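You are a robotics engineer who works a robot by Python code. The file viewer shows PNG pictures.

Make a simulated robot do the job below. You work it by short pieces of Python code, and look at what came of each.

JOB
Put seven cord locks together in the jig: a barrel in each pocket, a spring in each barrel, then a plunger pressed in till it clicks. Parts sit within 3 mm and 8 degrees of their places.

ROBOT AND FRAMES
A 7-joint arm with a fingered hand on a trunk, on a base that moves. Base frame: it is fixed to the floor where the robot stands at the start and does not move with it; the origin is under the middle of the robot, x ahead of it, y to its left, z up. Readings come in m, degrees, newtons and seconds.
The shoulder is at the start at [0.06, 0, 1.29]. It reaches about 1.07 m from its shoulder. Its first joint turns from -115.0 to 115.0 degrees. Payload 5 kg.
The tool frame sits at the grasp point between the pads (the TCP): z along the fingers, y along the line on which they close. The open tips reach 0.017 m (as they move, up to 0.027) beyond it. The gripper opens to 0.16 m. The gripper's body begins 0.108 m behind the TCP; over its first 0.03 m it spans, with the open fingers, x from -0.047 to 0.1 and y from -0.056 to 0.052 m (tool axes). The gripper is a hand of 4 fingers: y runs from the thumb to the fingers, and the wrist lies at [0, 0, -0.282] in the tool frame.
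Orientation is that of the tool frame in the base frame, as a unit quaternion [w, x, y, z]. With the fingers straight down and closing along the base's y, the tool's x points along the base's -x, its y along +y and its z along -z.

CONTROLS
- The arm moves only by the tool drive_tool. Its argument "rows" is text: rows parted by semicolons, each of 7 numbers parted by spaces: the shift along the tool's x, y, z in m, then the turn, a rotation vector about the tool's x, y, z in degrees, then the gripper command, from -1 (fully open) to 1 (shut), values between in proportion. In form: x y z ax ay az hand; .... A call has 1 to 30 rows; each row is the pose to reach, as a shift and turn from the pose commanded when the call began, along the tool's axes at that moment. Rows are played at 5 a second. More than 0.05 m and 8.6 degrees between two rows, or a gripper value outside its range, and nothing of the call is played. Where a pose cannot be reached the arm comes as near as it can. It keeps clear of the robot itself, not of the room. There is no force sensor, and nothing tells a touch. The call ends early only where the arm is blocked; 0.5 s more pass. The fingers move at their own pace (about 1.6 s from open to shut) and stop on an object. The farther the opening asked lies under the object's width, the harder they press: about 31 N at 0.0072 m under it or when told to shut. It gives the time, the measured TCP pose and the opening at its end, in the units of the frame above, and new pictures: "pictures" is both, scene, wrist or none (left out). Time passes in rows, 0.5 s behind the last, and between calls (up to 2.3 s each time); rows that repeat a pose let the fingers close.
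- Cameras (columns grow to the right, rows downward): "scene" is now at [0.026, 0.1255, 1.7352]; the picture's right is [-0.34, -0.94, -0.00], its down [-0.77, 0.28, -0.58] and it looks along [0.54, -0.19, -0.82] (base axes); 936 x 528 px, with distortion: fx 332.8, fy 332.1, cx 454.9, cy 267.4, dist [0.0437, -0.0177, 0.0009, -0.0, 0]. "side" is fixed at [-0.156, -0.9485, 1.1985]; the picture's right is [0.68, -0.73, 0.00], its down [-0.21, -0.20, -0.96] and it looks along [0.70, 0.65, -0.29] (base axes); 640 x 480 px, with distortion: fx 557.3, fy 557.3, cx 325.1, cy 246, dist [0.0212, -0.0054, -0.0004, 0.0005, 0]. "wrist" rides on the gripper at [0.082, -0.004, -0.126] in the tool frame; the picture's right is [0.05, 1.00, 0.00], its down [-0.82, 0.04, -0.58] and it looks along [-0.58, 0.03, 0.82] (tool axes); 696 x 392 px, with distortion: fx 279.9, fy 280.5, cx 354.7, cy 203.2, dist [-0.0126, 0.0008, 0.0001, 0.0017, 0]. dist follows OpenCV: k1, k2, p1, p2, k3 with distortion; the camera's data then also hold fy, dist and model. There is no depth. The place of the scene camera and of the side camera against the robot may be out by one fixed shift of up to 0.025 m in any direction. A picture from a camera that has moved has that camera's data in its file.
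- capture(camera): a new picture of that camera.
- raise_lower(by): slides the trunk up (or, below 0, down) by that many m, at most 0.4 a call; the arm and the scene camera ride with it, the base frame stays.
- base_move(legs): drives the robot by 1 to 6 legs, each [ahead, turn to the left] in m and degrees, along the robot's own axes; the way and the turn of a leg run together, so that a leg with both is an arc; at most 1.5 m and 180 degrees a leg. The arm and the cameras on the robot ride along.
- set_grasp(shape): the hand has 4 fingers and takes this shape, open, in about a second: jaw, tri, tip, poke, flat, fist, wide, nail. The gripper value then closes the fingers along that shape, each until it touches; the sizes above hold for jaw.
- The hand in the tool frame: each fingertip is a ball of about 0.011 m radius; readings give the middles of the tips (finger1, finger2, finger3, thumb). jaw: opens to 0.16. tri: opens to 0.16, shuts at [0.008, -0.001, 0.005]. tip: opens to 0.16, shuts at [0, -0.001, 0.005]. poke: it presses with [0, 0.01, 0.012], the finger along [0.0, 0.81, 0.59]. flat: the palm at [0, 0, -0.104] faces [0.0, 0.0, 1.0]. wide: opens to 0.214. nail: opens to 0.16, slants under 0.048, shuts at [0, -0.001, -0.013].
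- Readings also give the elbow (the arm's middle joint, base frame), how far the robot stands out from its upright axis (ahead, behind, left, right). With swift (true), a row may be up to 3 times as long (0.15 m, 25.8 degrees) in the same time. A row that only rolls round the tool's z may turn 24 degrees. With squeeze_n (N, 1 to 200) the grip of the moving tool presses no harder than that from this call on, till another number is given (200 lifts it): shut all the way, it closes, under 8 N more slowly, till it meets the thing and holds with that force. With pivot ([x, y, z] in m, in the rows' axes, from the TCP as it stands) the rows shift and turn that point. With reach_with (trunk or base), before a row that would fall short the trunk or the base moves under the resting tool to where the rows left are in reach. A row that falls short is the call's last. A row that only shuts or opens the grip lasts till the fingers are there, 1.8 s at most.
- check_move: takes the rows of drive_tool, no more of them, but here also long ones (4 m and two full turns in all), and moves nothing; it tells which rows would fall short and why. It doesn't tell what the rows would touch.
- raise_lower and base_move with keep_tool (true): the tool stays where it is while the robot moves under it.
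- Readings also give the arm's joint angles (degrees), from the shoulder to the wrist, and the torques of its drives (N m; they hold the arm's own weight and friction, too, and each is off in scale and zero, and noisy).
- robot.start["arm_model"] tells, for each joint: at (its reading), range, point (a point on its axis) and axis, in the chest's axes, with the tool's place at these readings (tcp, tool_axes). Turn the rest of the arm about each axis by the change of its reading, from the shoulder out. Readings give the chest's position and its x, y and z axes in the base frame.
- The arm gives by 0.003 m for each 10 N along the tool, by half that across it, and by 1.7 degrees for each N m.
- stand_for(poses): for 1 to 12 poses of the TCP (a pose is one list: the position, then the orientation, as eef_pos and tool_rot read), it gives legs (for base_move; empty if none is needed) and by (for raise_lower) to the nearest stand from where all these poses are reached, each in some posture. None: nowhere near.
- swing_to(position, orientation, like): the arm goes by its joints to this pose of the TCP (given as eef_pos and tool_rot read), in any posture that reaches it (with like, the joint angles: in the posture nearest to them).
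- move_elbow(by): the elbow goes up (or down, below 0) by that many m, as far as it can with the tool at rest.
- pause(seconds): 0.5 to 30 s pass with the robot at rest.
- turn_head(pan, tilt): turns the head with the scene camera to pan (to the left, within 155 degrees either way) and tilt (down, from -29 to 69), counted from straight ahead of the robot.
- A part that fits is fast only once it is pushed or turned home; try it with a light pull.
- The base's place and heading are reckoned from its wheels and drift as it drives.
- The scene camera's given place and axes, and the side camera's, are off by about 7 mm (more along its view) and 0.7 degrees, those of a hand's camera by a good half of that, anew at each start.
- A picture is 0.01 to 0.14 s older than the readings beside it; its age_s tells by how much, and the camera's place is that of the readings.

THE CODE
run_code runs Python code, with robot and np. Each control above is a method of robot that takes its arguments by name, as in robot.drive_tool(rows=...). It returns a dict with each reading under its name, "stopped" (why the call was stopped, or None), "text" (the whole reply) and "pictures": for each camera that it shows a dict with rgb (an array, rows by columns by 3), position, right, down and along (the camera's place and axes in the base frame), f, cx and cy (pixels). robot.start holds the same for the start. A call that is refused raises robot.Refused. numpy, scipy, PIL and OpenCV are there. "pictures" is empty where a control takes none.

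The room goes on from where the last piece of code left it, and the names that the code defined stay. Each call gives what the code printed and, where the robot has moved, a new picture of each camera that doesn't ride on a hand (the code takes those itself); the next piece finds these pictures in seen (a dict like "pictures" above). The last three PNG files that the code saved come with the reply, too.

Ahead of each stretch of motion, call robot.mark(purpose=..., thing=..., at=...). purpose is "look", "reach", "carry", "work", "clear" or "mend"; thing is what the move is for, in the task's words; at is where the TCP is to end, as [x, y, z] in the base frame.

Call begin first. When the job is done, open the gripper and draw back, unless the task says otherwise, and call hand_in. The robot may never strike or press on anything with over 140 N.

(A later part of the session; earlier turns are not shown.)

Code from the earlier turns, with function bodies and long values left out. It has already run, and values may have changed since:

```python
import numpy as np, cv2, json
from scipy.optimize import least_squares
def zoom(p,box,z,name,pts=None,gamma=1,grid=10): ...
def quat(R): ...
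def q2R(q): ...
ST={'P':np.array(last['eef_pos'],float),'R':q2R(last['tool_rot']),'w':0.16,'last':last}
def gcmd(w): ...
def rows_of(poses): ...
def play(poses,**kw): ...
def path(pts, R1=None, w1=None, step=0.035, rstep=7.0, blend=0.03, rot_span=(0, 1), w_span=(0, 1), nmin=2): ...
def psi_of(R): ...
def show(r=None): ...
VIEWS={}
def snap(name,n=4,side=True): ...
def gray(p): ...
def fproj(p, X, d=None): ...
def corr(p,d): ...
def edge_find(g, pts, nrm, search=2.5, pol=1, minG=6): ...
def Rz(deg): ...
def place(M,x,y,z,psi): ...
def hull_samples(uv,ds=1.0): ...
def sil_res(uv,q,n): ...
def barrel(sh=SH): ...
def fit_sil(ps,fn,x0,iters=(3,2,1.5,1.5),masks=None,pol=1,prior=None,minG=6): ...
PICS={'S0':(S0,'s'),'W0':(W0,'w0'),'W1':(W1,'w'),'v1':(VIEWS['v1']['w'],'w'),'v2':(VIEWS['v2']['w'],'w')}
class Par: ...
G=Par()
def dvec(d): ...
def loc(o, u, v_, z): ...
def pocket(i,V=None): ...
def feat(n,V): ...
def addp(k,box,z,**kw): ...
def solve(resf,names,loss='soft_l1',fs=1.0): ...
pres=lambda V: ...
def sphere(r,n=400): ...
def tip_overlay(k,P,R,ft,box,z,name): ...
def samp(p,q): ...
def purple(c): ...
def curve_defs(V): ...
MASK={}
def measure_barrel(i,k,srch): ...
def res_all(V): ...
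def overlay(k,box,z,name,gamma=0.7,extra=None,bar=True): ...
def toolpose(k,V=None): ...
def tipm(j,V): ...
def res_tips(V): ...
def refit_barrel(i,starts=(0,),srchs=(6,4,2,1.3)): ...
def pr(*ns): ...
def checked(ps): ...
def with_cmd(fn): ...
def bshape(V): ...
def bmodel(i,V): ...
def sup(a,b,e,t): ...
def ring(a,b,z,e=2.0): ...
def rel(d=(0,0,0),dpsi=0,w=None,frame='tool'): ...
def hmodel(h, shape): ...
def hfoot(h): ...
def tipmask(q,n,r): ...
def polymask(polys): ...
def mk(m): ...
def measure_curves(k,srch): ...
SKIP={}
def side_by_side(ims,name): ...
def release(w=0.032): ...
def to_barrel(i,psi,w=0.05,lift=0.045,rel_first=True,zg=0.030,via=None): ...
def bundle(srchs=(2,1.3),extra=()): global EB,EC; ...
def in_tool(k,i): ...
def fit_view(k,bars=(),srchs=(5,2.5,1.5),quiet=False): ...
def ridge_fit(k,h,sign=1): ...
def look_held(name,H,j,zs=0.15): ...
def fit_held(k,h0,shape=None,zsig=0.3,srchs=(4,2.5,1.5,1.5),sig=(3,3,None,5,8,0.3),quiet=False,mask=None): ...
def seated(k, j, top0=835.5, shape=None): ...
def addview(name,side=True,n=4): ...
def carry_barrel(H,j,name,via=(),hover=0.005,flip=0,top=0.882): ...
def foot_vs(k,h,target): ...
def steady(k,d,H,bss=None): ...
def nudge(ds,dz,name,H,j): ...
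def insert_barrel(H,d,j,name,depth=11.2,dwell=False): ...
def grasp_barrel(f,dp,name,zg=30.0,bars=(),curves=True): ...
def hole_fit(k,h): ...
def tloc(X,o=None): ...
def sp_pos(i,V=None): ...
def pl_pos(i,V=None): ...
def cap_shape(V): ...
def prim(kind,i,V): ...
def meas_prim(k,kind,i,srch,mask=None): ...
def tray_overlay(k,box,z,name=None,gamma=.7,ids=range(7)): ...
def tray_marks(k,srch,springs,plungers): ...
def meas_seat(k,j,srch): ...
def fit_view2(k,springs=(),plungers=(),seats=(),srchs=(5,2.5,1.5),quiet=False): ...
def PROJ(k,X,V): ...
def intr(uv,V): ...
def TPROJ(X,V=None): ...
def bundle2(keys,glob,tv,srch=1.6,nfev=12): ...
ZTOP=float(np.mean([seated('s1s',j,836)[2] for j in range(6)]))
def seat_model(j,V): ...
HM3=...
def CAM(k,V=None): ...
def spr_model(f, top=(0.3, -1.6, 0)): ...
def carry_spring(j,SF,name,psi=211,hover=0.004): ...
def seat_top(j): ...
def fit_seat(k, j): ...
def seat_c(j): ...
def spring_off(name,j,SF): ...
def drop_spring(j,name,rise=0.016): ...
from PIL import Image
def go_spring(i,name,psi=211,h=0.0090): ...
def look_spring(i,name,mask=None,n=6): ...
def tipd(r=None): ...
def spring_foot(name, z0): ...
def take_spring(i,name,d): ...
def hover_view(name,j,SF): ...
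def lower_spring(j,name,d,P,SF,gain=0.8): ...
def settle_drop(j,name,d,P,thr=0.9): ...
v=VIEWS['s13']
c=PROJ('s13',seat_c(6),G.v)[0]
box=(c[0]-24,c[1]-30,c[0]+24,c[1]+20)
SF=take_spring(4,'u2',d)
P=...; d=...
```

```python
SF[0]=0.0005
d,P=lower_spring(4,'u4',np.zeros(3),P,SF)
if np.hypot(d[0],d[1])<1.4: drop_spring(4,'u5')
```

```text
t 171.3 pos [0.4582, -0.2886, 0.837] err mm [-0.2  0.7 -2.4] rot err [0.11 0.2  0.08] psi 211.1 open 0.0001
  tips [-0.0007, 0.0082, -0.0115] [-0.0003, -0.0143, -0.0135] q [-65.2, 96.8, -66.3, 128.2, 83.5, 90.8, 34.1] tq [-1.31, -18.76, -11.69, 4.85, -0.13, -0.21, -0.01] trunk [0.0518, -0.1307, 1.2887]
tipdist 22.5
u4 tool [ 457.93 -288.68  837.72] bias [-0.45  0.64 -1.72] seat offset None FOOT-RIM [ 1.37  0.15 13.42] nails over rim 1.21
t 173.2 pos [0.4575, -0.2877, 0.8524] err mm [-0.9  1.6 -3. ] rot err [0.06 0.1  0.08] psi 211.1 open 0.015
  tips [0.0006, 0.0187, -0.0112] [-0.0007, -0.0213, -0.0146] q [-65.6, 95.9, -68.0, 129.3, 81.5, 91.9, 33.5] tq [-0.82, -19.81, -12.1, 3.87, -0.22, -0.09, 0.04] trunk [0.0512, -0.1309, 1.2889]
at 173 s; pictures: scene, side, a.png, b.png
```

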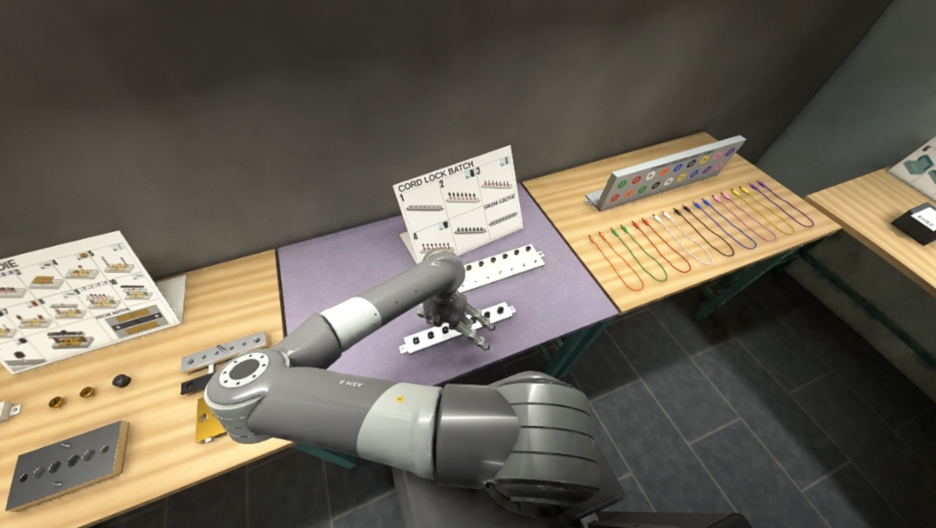

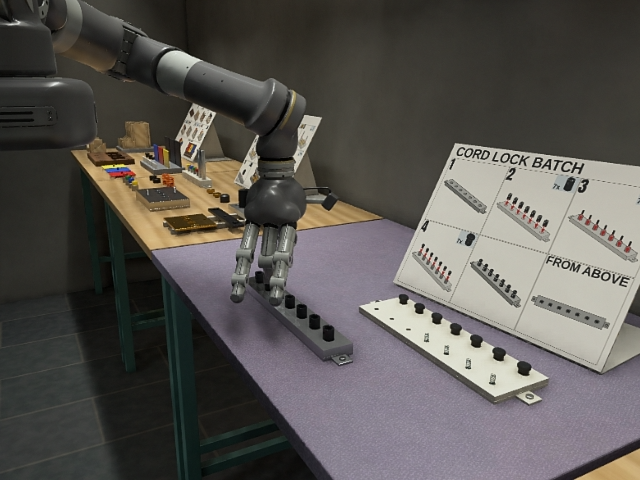

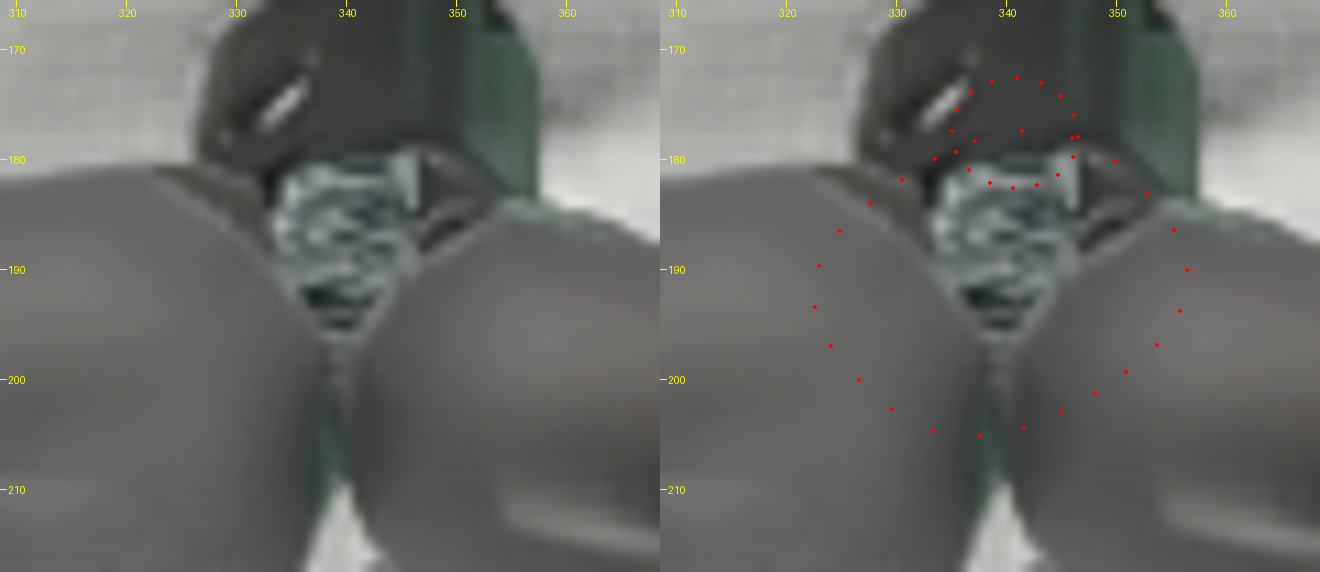

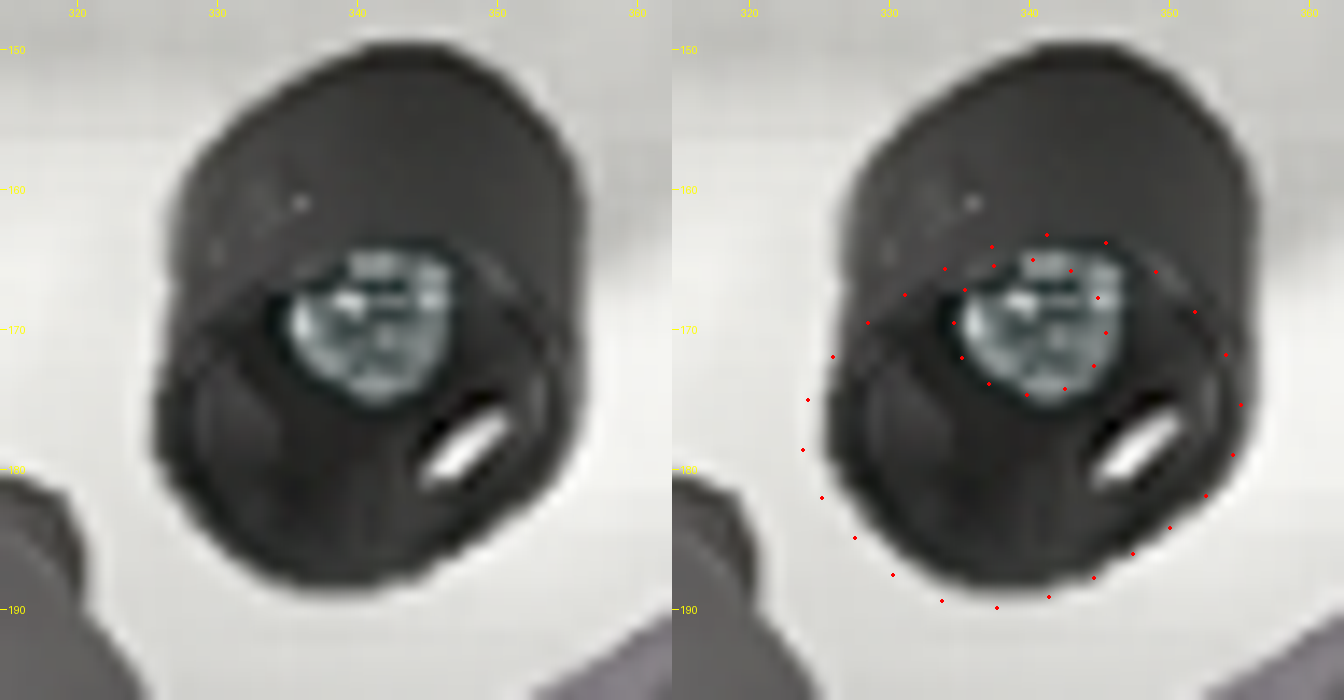

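```python
def foot_dark(name,SF):
    # refine the foot against the black bore
    p=PICS[name][0]; g=gray(p); x=SF[:2]*1e3
    M=lambda x:np.r_[x/1e3,SF[2]]+ring(.0034,.0034,0)
    for srch in(2.5,1.5):
        pts,n=hull_samples(TPROJ(M(x)),0.6); q,ok,_=edge_find(g,pts,n,srch,-1,4); ok&=(n[:,1]<-0.3)
        if ok.sum()<8: return SF
        x=least_squares(lambda x:np.r_[sil_res(TPROJ(M(x)),q[ok],n[ok])/.5,(x-SF[:2]*1e3)/1.0],x,loss='soft_l1').x
    return np.r_[x/1e3,SF[2]]
print(foot_dark('u3',np.array([-0.00054,-0.00198,0.01512]))*1e3,foot_dark('t3',np.array([-0.00058,-0.00078,0.0148]))*1e3)
def fetch_spring(i,tag):
    global SF,d,P
    d=go_spring(i,tag+'1')
    if abs(d[0])>1.6 or abs(d[1]+1.4)>1.3 or not 8<d[2]<10.2: print('needs a correction'); return
    return fetch_spring2(i,tag)
def fetch_spring2(i,tag):
    global SF,d,P
    SF=take_spring(i,tag+'2',d); Image.open('a.png').save('b.png')
    if SF is None or abs(SF[0])>0.0022 or abs(SF[1]+0.0013)>0.0018: print('check the hold'); return
    carry_spring(i,SF,tag+'3'); SF=foot_dark(tag+'3',SF); print('tipdist %.1f'%tipd(),'foot',(SF*1e3).round(2)); d,P=hover_view(tag+'3',i,SF)
fetch_spring(3,'w')
```

```text
[ 0.4101 -1.9002 15.12  ] [-0.2722 -0.8889 14.8   ]
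rows 16
t 176.5 pos [0.5009, -0.5633, 0.8204] err mm [-0.5  0.5 -1.8] rot err [0.06 0.1  0.18] psi 211.2 open 0.0154
  tips [0.0006, 0.0187, -0.0112] [-0.0007, -0.0213, -0.0146] q [-22.7, 102.3, -76.3, 91.9, 75.5, 92.0, 28.2] tq [-1.02, -27.4, -13.7, 3.4, -0.04, -0.21, 0.1] trunk [0.0517, -0.1311, 1.2912]
w1 tool [ 501.66 -561.74  822.03] +- [0.07 0.06 0.03] bias [ 0.29  2.09 -0.16] [-0.06  0.15  0.11] rms 0.46 [('Jab', 9), ('Jbd', 36), ('Tab', 4), ('Tbd', 48), ('Tdc', 5), ('Tca', 64)] [('sh0', 28), ('sh1', 22), ('sh2', 19), ('pc2', 71), ('pc3', 68), ('pc4', 61), ('pc5', 26), ('pc6', 25)] []
hole in tool [-0.08 -0.91  9.94]
tipdist 21.6 [0.0002, 0.0078, -0.0105] [0.0001, -0.0138, -0.014]
t 179.2 pos [0.5019, -0.5624, 0.8412] err mm [ 0.5  1.4 -1. ] rot err [-0.1   0.06  0.08] psi 211.1 open 0.0002
  tips [0.0002, 0.0078, -0.0105] [0.0001, -0.0138, -0.014] q [-23.0, 100.2, -76.9, 93.3, 73.5, 92.7, 27.5] tq [-0.79, -27.0, -14.4, 1.9, -0.23, -0.09, 0.04] trunk [0.0517, -0.131, 1.2912]
tipdist 21.6
foot [-1.09 -1.34 15.74] top [-1.06 -0.13] n 27
rows 15
t 182.5 pos [0.4428, -0.3321, 0.8549] err mm [-1.5 -0.3 -2.8] rot err [-0.1   0.06  0.08] psi 211.1 open 0.0002
  tips [0.0002, 0.0078, -0.0105] [0.0001, -0.0138, -0.014] q [-58.5, 96.1, -68.9, 128.6, 80.5, 92.7, 27.0] tq [-1.26, -19.06, -12.14, 3.89, -0.04, -0.2, 0.1] trunk [0.0512, -0.1321, 1.2885]
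tipdist 21.6 foot [-0.44 -1.94 15.74]
w3 tool [ 443.36 -331.22  855.32] bias [-0.93  0.6  -2.42] seat offset None FOOT-RIM [ 0.76  0.02 -3.57] nails over rim 18.81
at 183 s; pictures: scene, side, c.png, b.png, a.png
```

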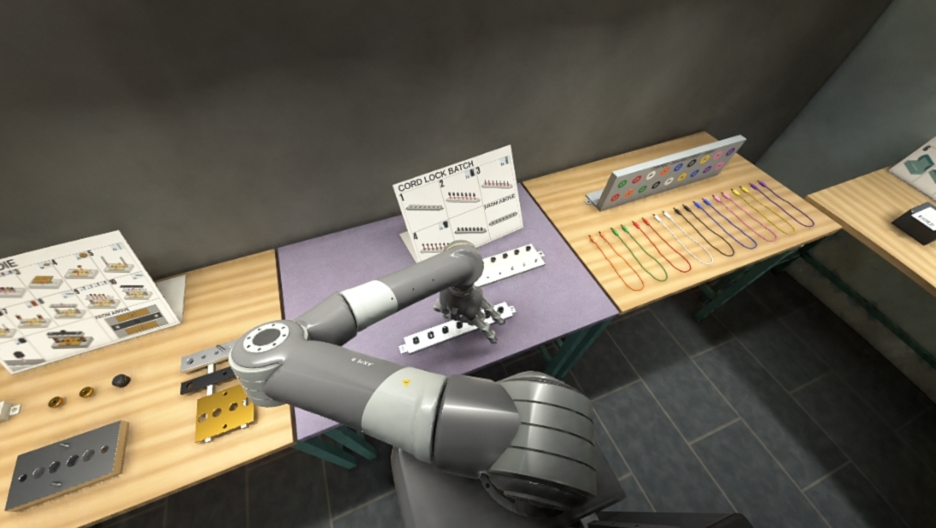

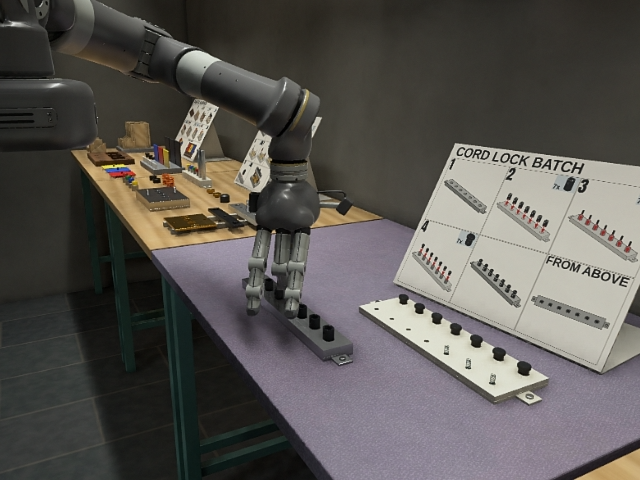

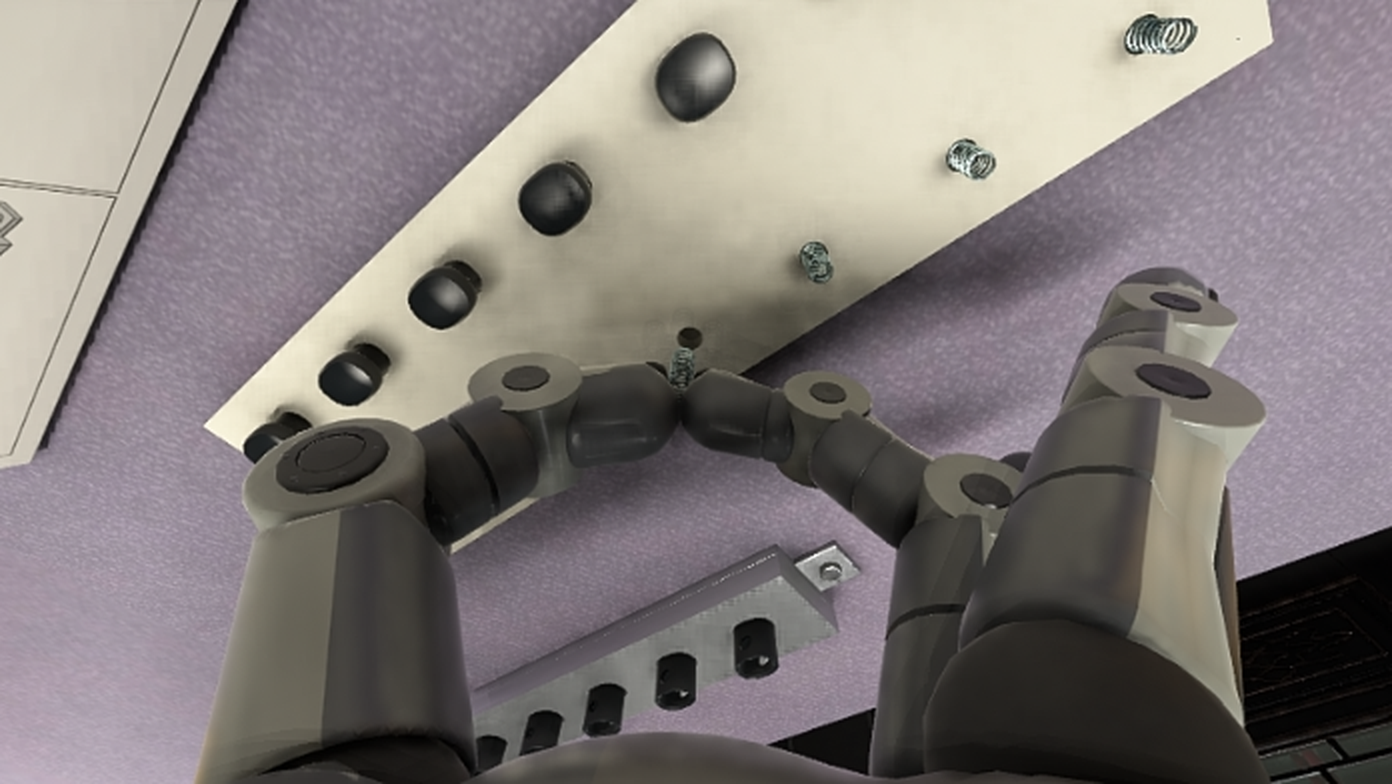

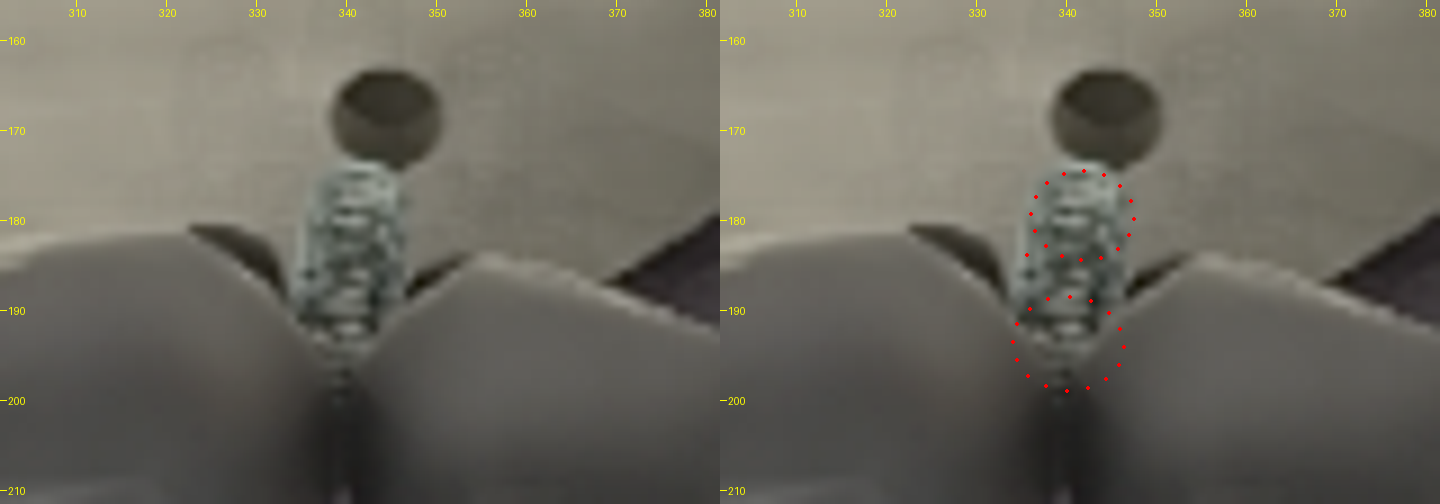

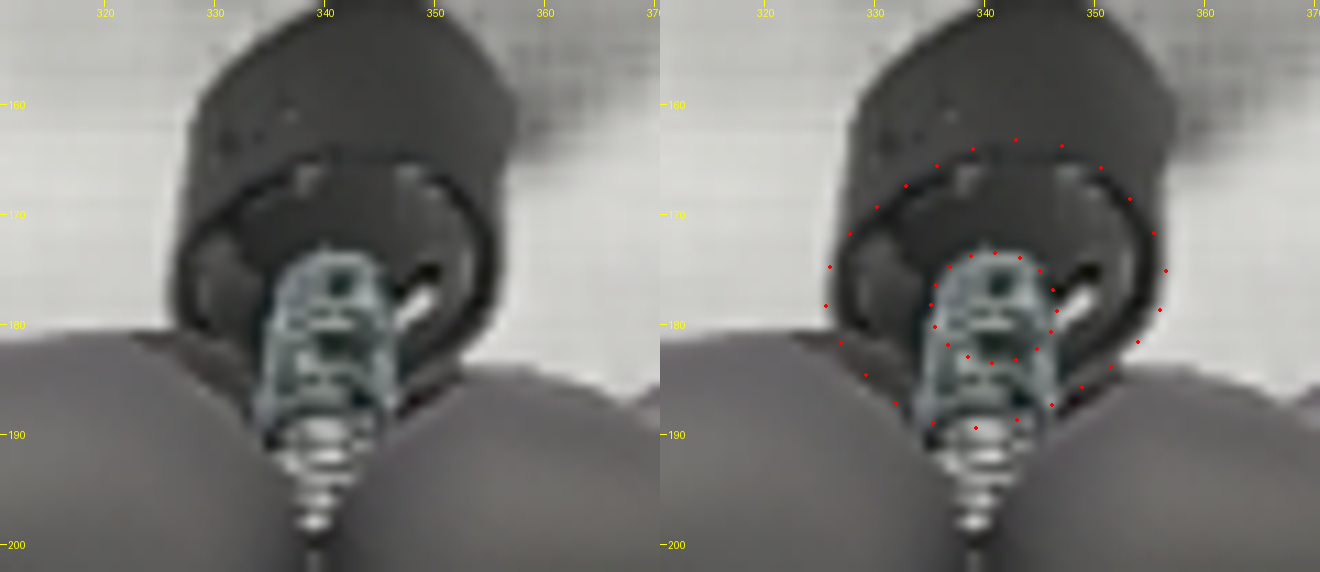

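```python
def put_spring(j,tag):
    global d,P
    d,P=lower_spring(j,tag+'4',d,P,SF,gain=0.7)
    if np.hypot(d[0],d[1])<1.45: drop_spring(j,tag+'5')
    else: settle_drop(j,tag+'5',d,P)
put_spring(3,'w')
```

```text
t 183.7 pos [0.4427, -0.3311, 0.8368] err mm [-1.3  0.3 -2.7] rot err [0.06 0.1  0.08] psi 211.1 open 0.0002
  tips [0.0002, 0.0078, -0.0105] [0.0001, -0.0138, -0.014] q [-58.6, 97.7, -67.0, 127.6, 83.1, 91.8, 27.6] tq [-1.37, -19.39, -12.14, 5.01, -0.08, -0.19, 0.13] trunk [0.0513, -0.1322, 1.2885]
tipdist 21.6
w4 tool [ 442.88 -330.07  837.64] bias [-1.15  1.29 -1.9 ] seat offset None FOOT-RIM [-0.47 -0.2  14.11] nails over rim 1.13
t 185.6 pos [0.4427, -0.3316, 0.8544] err mm [-1.3 -0.2 -1.1] rot err [-0.1   0.06  0.08] psi 211.1 open 0.0155
  tips [0.0001, 0.0184, -0.0109] [-0.0004, -0.0215, -0.0146] q [-58.7, 96.6, -68.6, 128.5, 81.0, 92.9, 27.0] tq [-0.97, -19.96, -12.48, 4.13, -0.24, -0.14, 0.06] trunk [0.0518, -0.1313, 1.29]
at 186 s; pictures: scene, side, a.png, b.png
```

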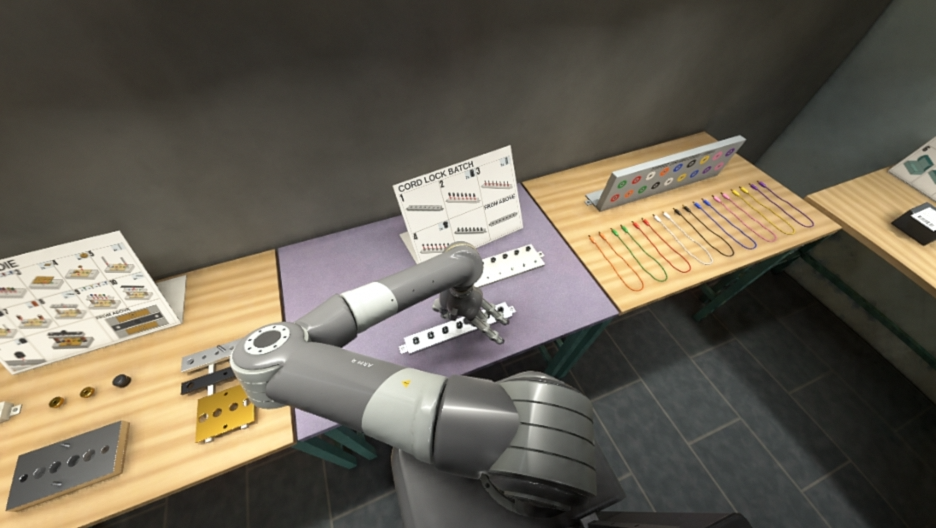

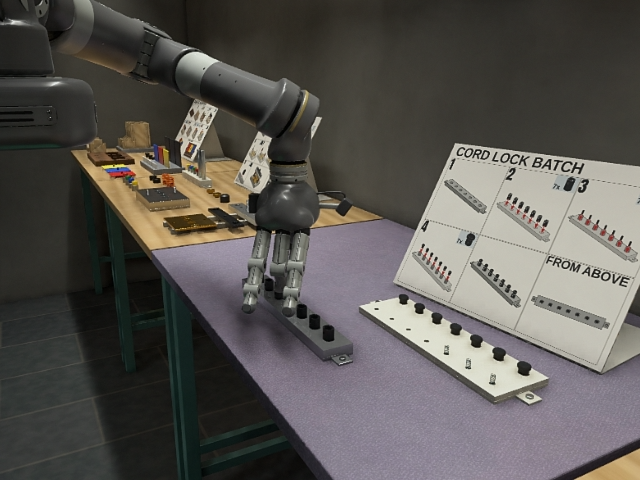

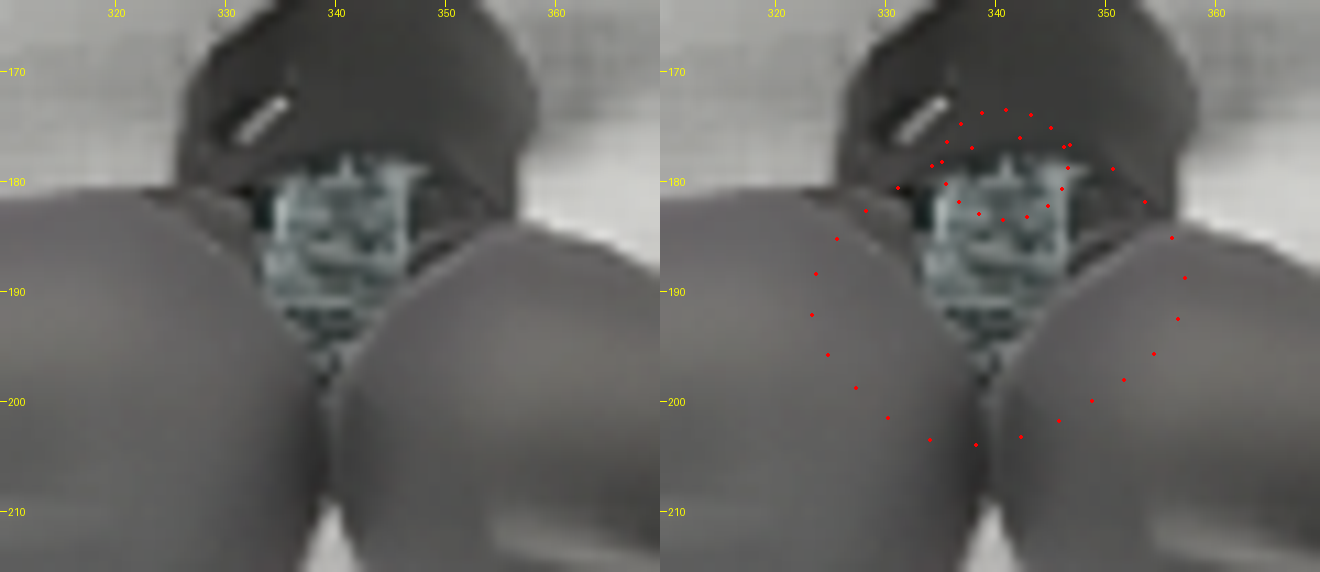

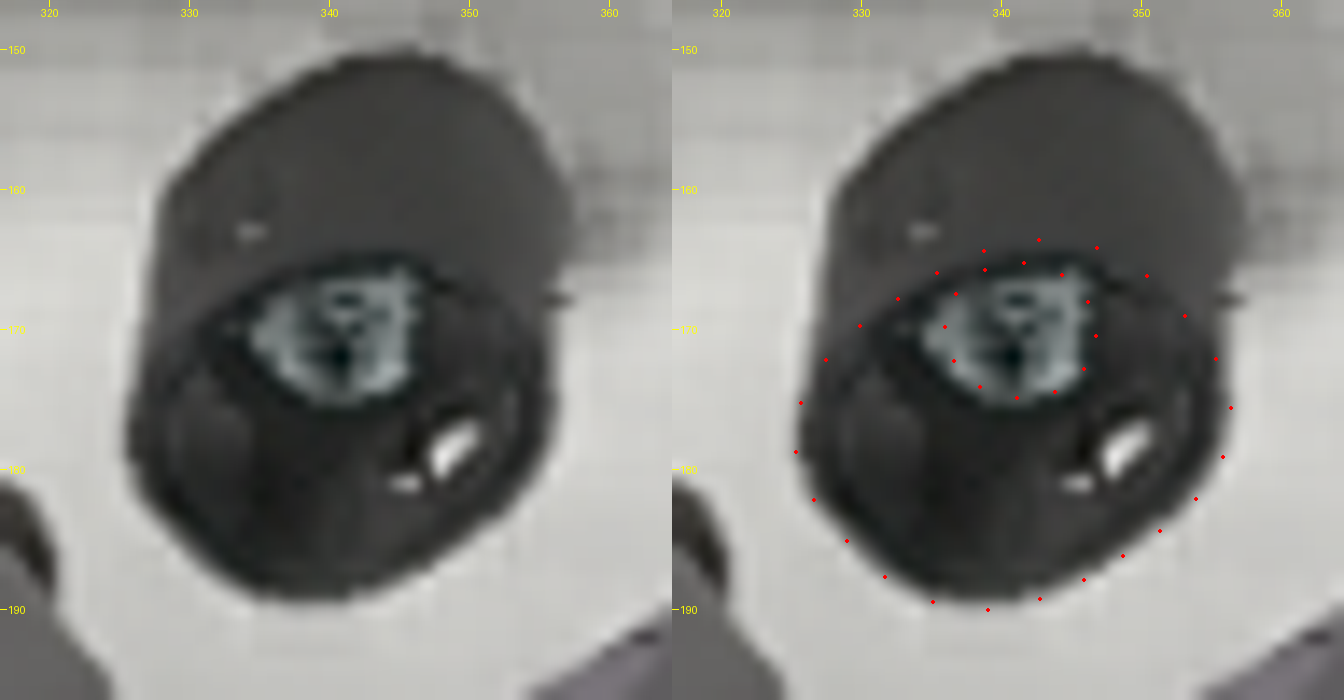

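```python
BT=np.array([0.0,0.002,-0.0006]); fetch_spring(2,'x')
```

```text
rows 16
t 189.2 pos [0.4863, -0.6038, 0.8226] err mm [0.1 2.5 0.9] rot err [-0.1   0.06  0.08] psi 211.1 open 0.0155
  tips [0.0001, 0.0184, -0.0109] [-0.0004, -0.0215, -0.0146] q [-16.5, 103.0, -78.0, 87.2, 74.9, 92.8, 26.6] tq [-0.66, -27.92, -13.53, 2.71, -0.02, -0.22, 0.12] trunk [0.0518, -0.1313, 1.2902]
x1 tool [ 487.26 -604.19  822.51] +- [0.07 0.07 0.03] bias [1.01 2.09 0.82] [-0.09  0.1   0.04] rms 0.43 [('Jab', 9), ('Jbd', 25), ('Tab', 21), ('Tbd', 59), ('Tdc', 6), ('Tca', 54)] [('sh0', 24), ('sh1', 18), ('pc1', 71), ('pc2', 68), ('pc3', 60), ('pc4', 26), ('pc5', 25), ('pc6', 45)] []
hole in tool [-0.45 -0.51 10.42]
needs a correction
at 189 s; pictures: scene, side, a.png, c.png
```

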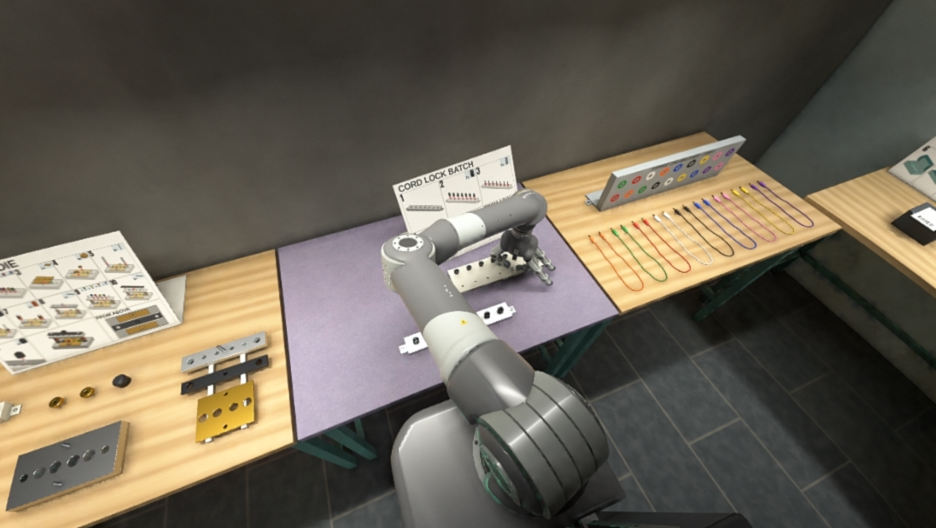

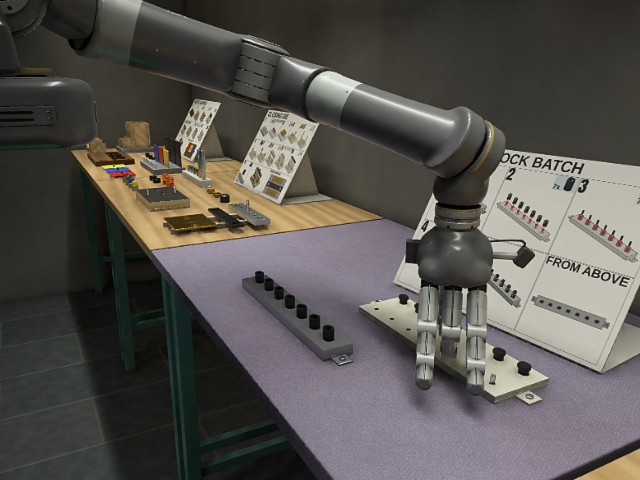

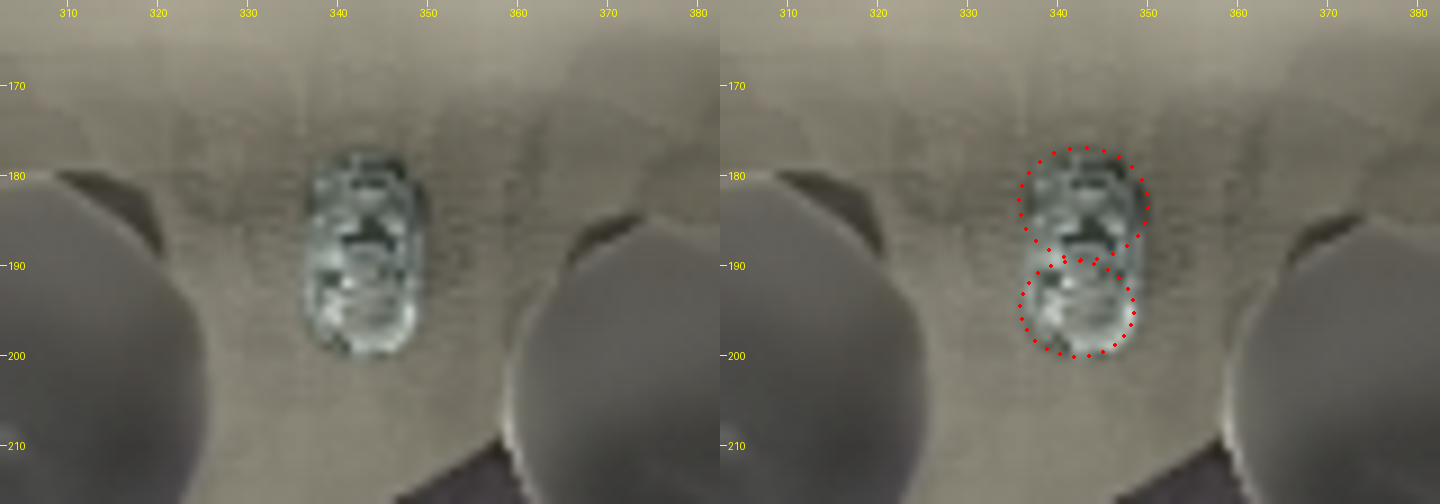

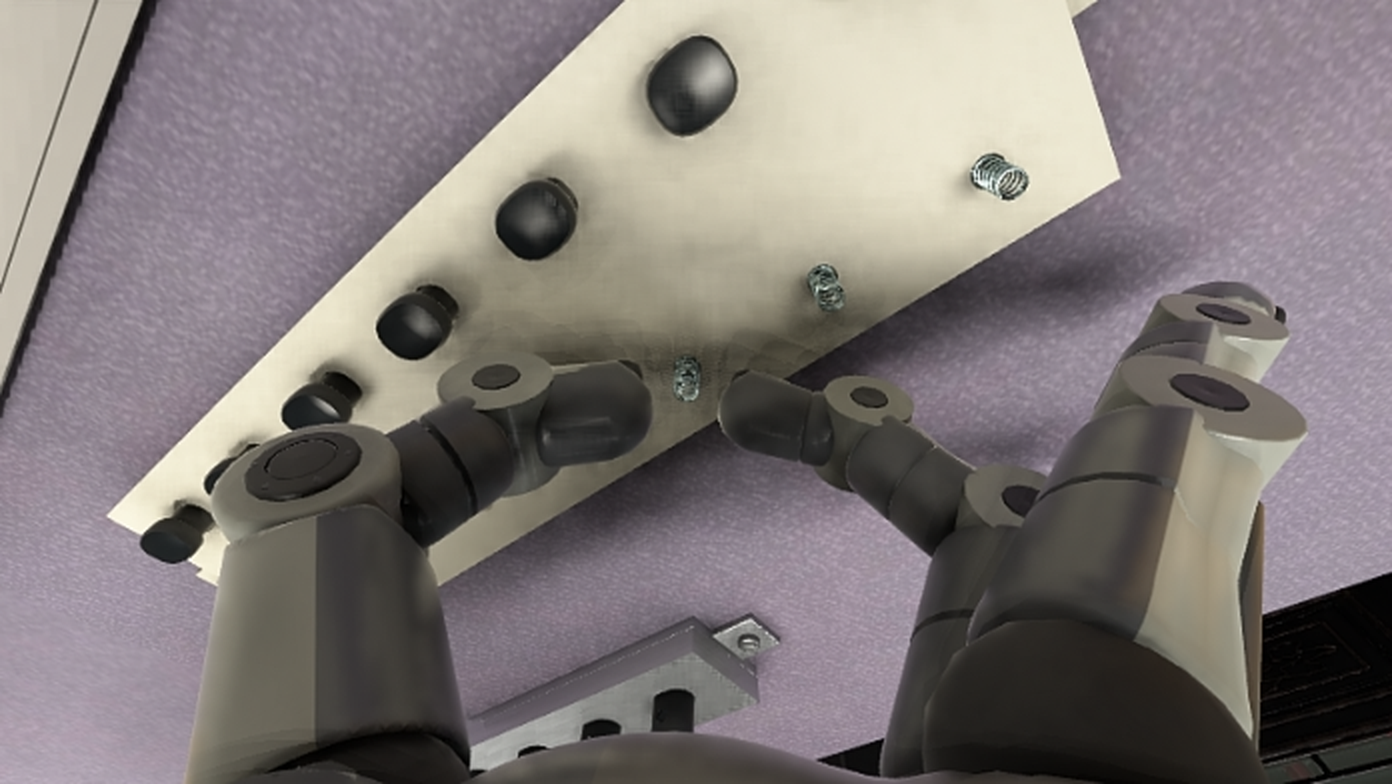

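```python
def fix_spring(i,tag):
    global d
    c=np.array([d[0]*0.6,(d[1]+1.5)*0.7,d[2]-9.1]); robot.mark(purpose='reach',thing='spring',at=(sp_pos(i)+[0,0,0.009]).tolist())
    play([rel(c)]); d=look_spring(i,tag+'1b')
    if abs(d[0])>1.8 or abs(d[1]+1.4)>1.4 or not 7.5<d[2]<10.2: print('needs a correction'); return
    fetch_spring2(i,tag)
fix_spring(2,'x')
```

```text
x1b tool [ 487.52 -604.22  820.93] +- [0.07 0.07 0.03] bias [2.   2.19 0.56] [-0.1   0.08  0.06] rms 0.47 [('Jab', 9), ('Jbd', 25), ('Tab', 21), ('Tbd', 59), ('Tdc', 6), ('Tca', 59)] [('sh0', 24), ('sh1', 18), ('pc1', 71), ('pc2', 68), ('pc3', 58), ('pc4', 25), ('pc5', 27), ('pc6', 46)] []
hole in tool [-0.61 -0.29  8.84]
tipdist 22.8 [-0.0002, 0.0089, -0.0124] [-0.0001, -0.0139, -0.0132]
t 192.2 pos [0.4867, -0.605, 0.8414] err mm [1.2 1.4 1. ] rot err [-0.1   0.06  0.08] psi 211.1 open 0.0
  tips [0.0006, 0.0081, -0.0106] [-0.0001, -0.0139, -0.0132] q [-16.7, 101.0, -78.3, 88.7, 72.9, 93.5, 25.7] tq [-0.56, -28.83, -13.71, 2.56, -0.17, -0.1, 0.13] trunk [0.0518, -0.1313, 1.2902]
tipdist 22.0
foot [-1.82 -1.81 14.64] top [-0.18 -0.51] n 21
rows 15
t 195.3 pos [0.4276, -0.3763, 0.8564] err mm [-1.7 -1.2 -0.2] rot err [-0.1   0.06  0.08] psi 211.1 open 0.0
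  tips [0.0006, 0.0081, -0.0106] [-0.0001, -0.0139, -0.0132] q [-51.3, 97.2, -69.7, 127.0, 80.1, 93.8, 20.9] tq [-1.36, -19.51, -12.18, 4.53, -0.08, -0.22, 0.05] trunk [0.0518, -0.1314, 1.29]
tipdist 22.0 foot [-0.09 -1.39 14.64]
x3 tool [ 428.2  -375.47  855.97] bias [-1.14 -0.42 -0.68] seat offset None FOOT-RIM [ 2.6   1.77 -5.31] nails over rim 19.46
at 195 s; pictures: scene, side, c.png, b.png, a.png
```

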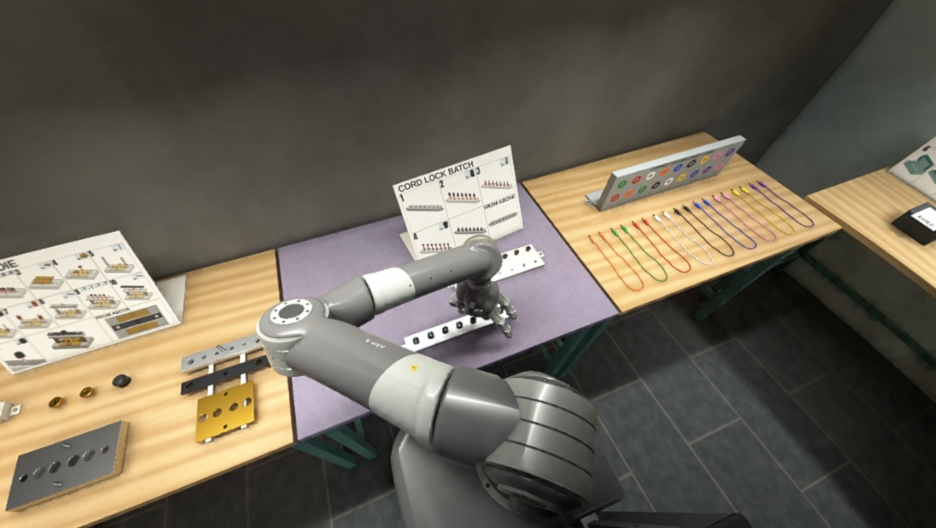

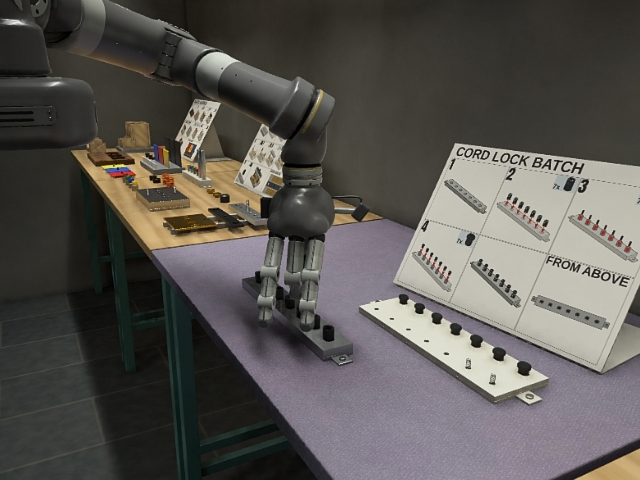

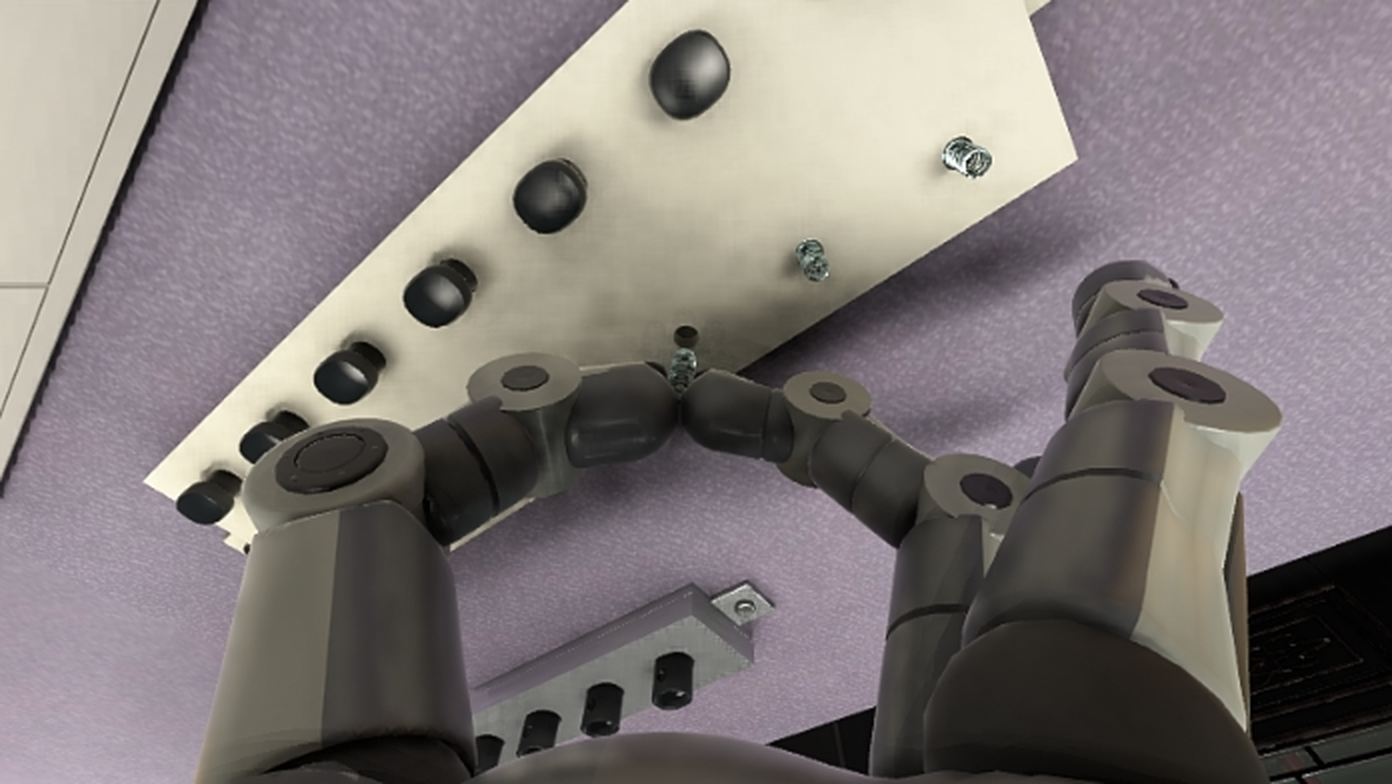

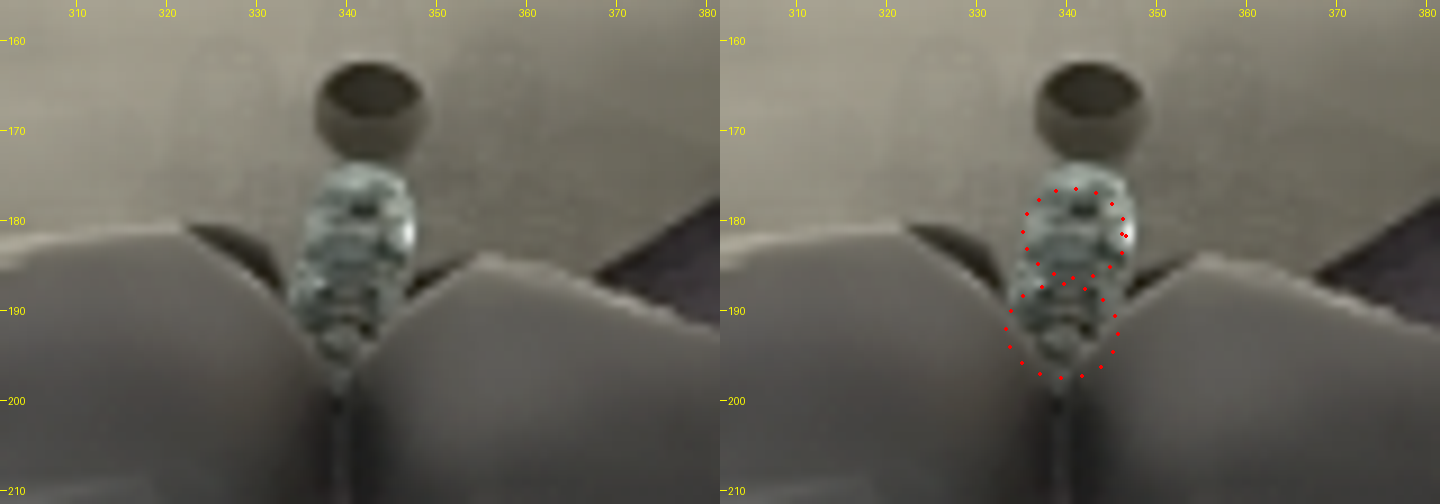

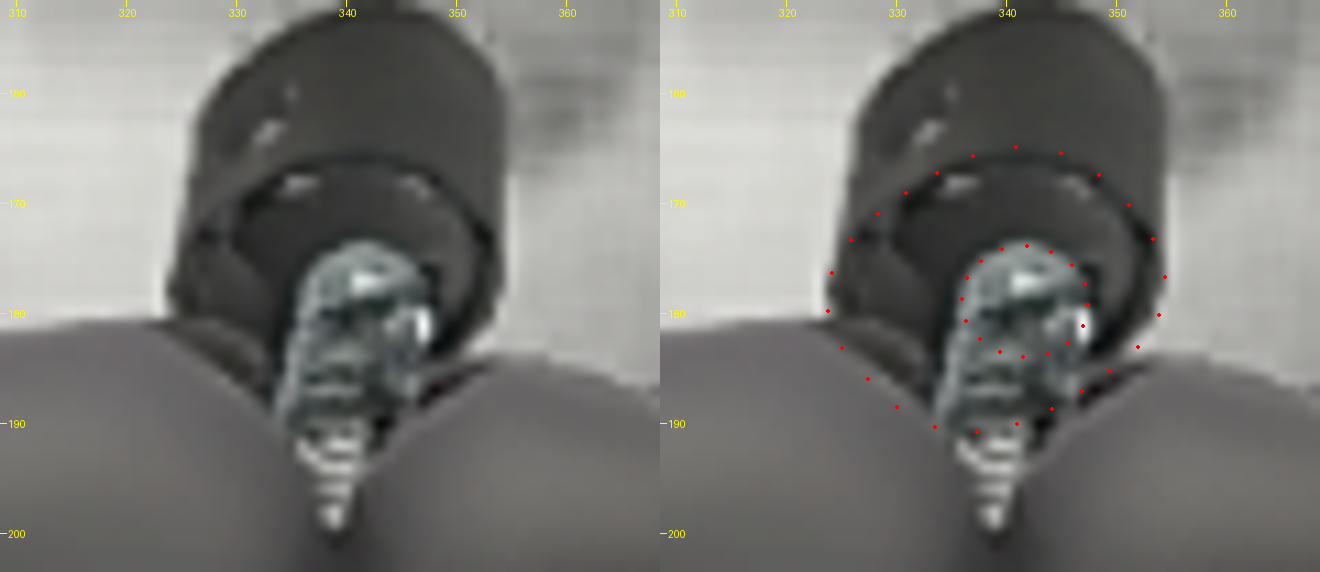

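```python
d,P=lower_spring(2,'x4',d,P,SF,gain=0.9)
if np.hypot(d[0],d[1])<1.45: drop_spring(2,'x5')
else: settle_drop(2,'x5',d,P)
```

```text
t 196.4 pos [0.4286, -0.372, 0.8351] err mm [-0.9  0.2 -2.7] rot err [0.06 0.1  0.08] psi 211.1 open 0.0
  tips [0.0006, 0.0081, -0.0106] [-0.0001, -0.0139, -0.0132] q [-51.8, 98.9, -67.6, 125.9, 82.9, 92.7, 22.1] tq [-1.62, -19.51, -12.26, 5.01, -0.08, -0.21, 0.13] trunk [0.0519, -0.1313, 1.29]
tipdist 22.0
x4 tool [ 428.6  -371.24  836.41] bias [-0.89  0.98 -1.38] seat offset None FOOT-RIM [-0.8  -0.82 14.24] nails over rim -0.10
t 198.3 pos [0.4269, -0.3706, 0.8521] err mm [-2.6  1.6 -1.7] rot err [-0.1   0.06  0.08] psi 211.1 open 0.0152
  tips [0.0, 0.0181, -0.0107] [0.0002, -0.0219, -0.0131] q [-51.8, 97.0, -69.0, 127.2, 80.8, 93.0, 21.4] tq [-0.32, -18.37, -12.15, 4.05, -0.27, -0.08, 0.18] trunk [0.0518, -0.1312, 1.29]
at 198 s; pictures: scene, side, a.png, b.png
```

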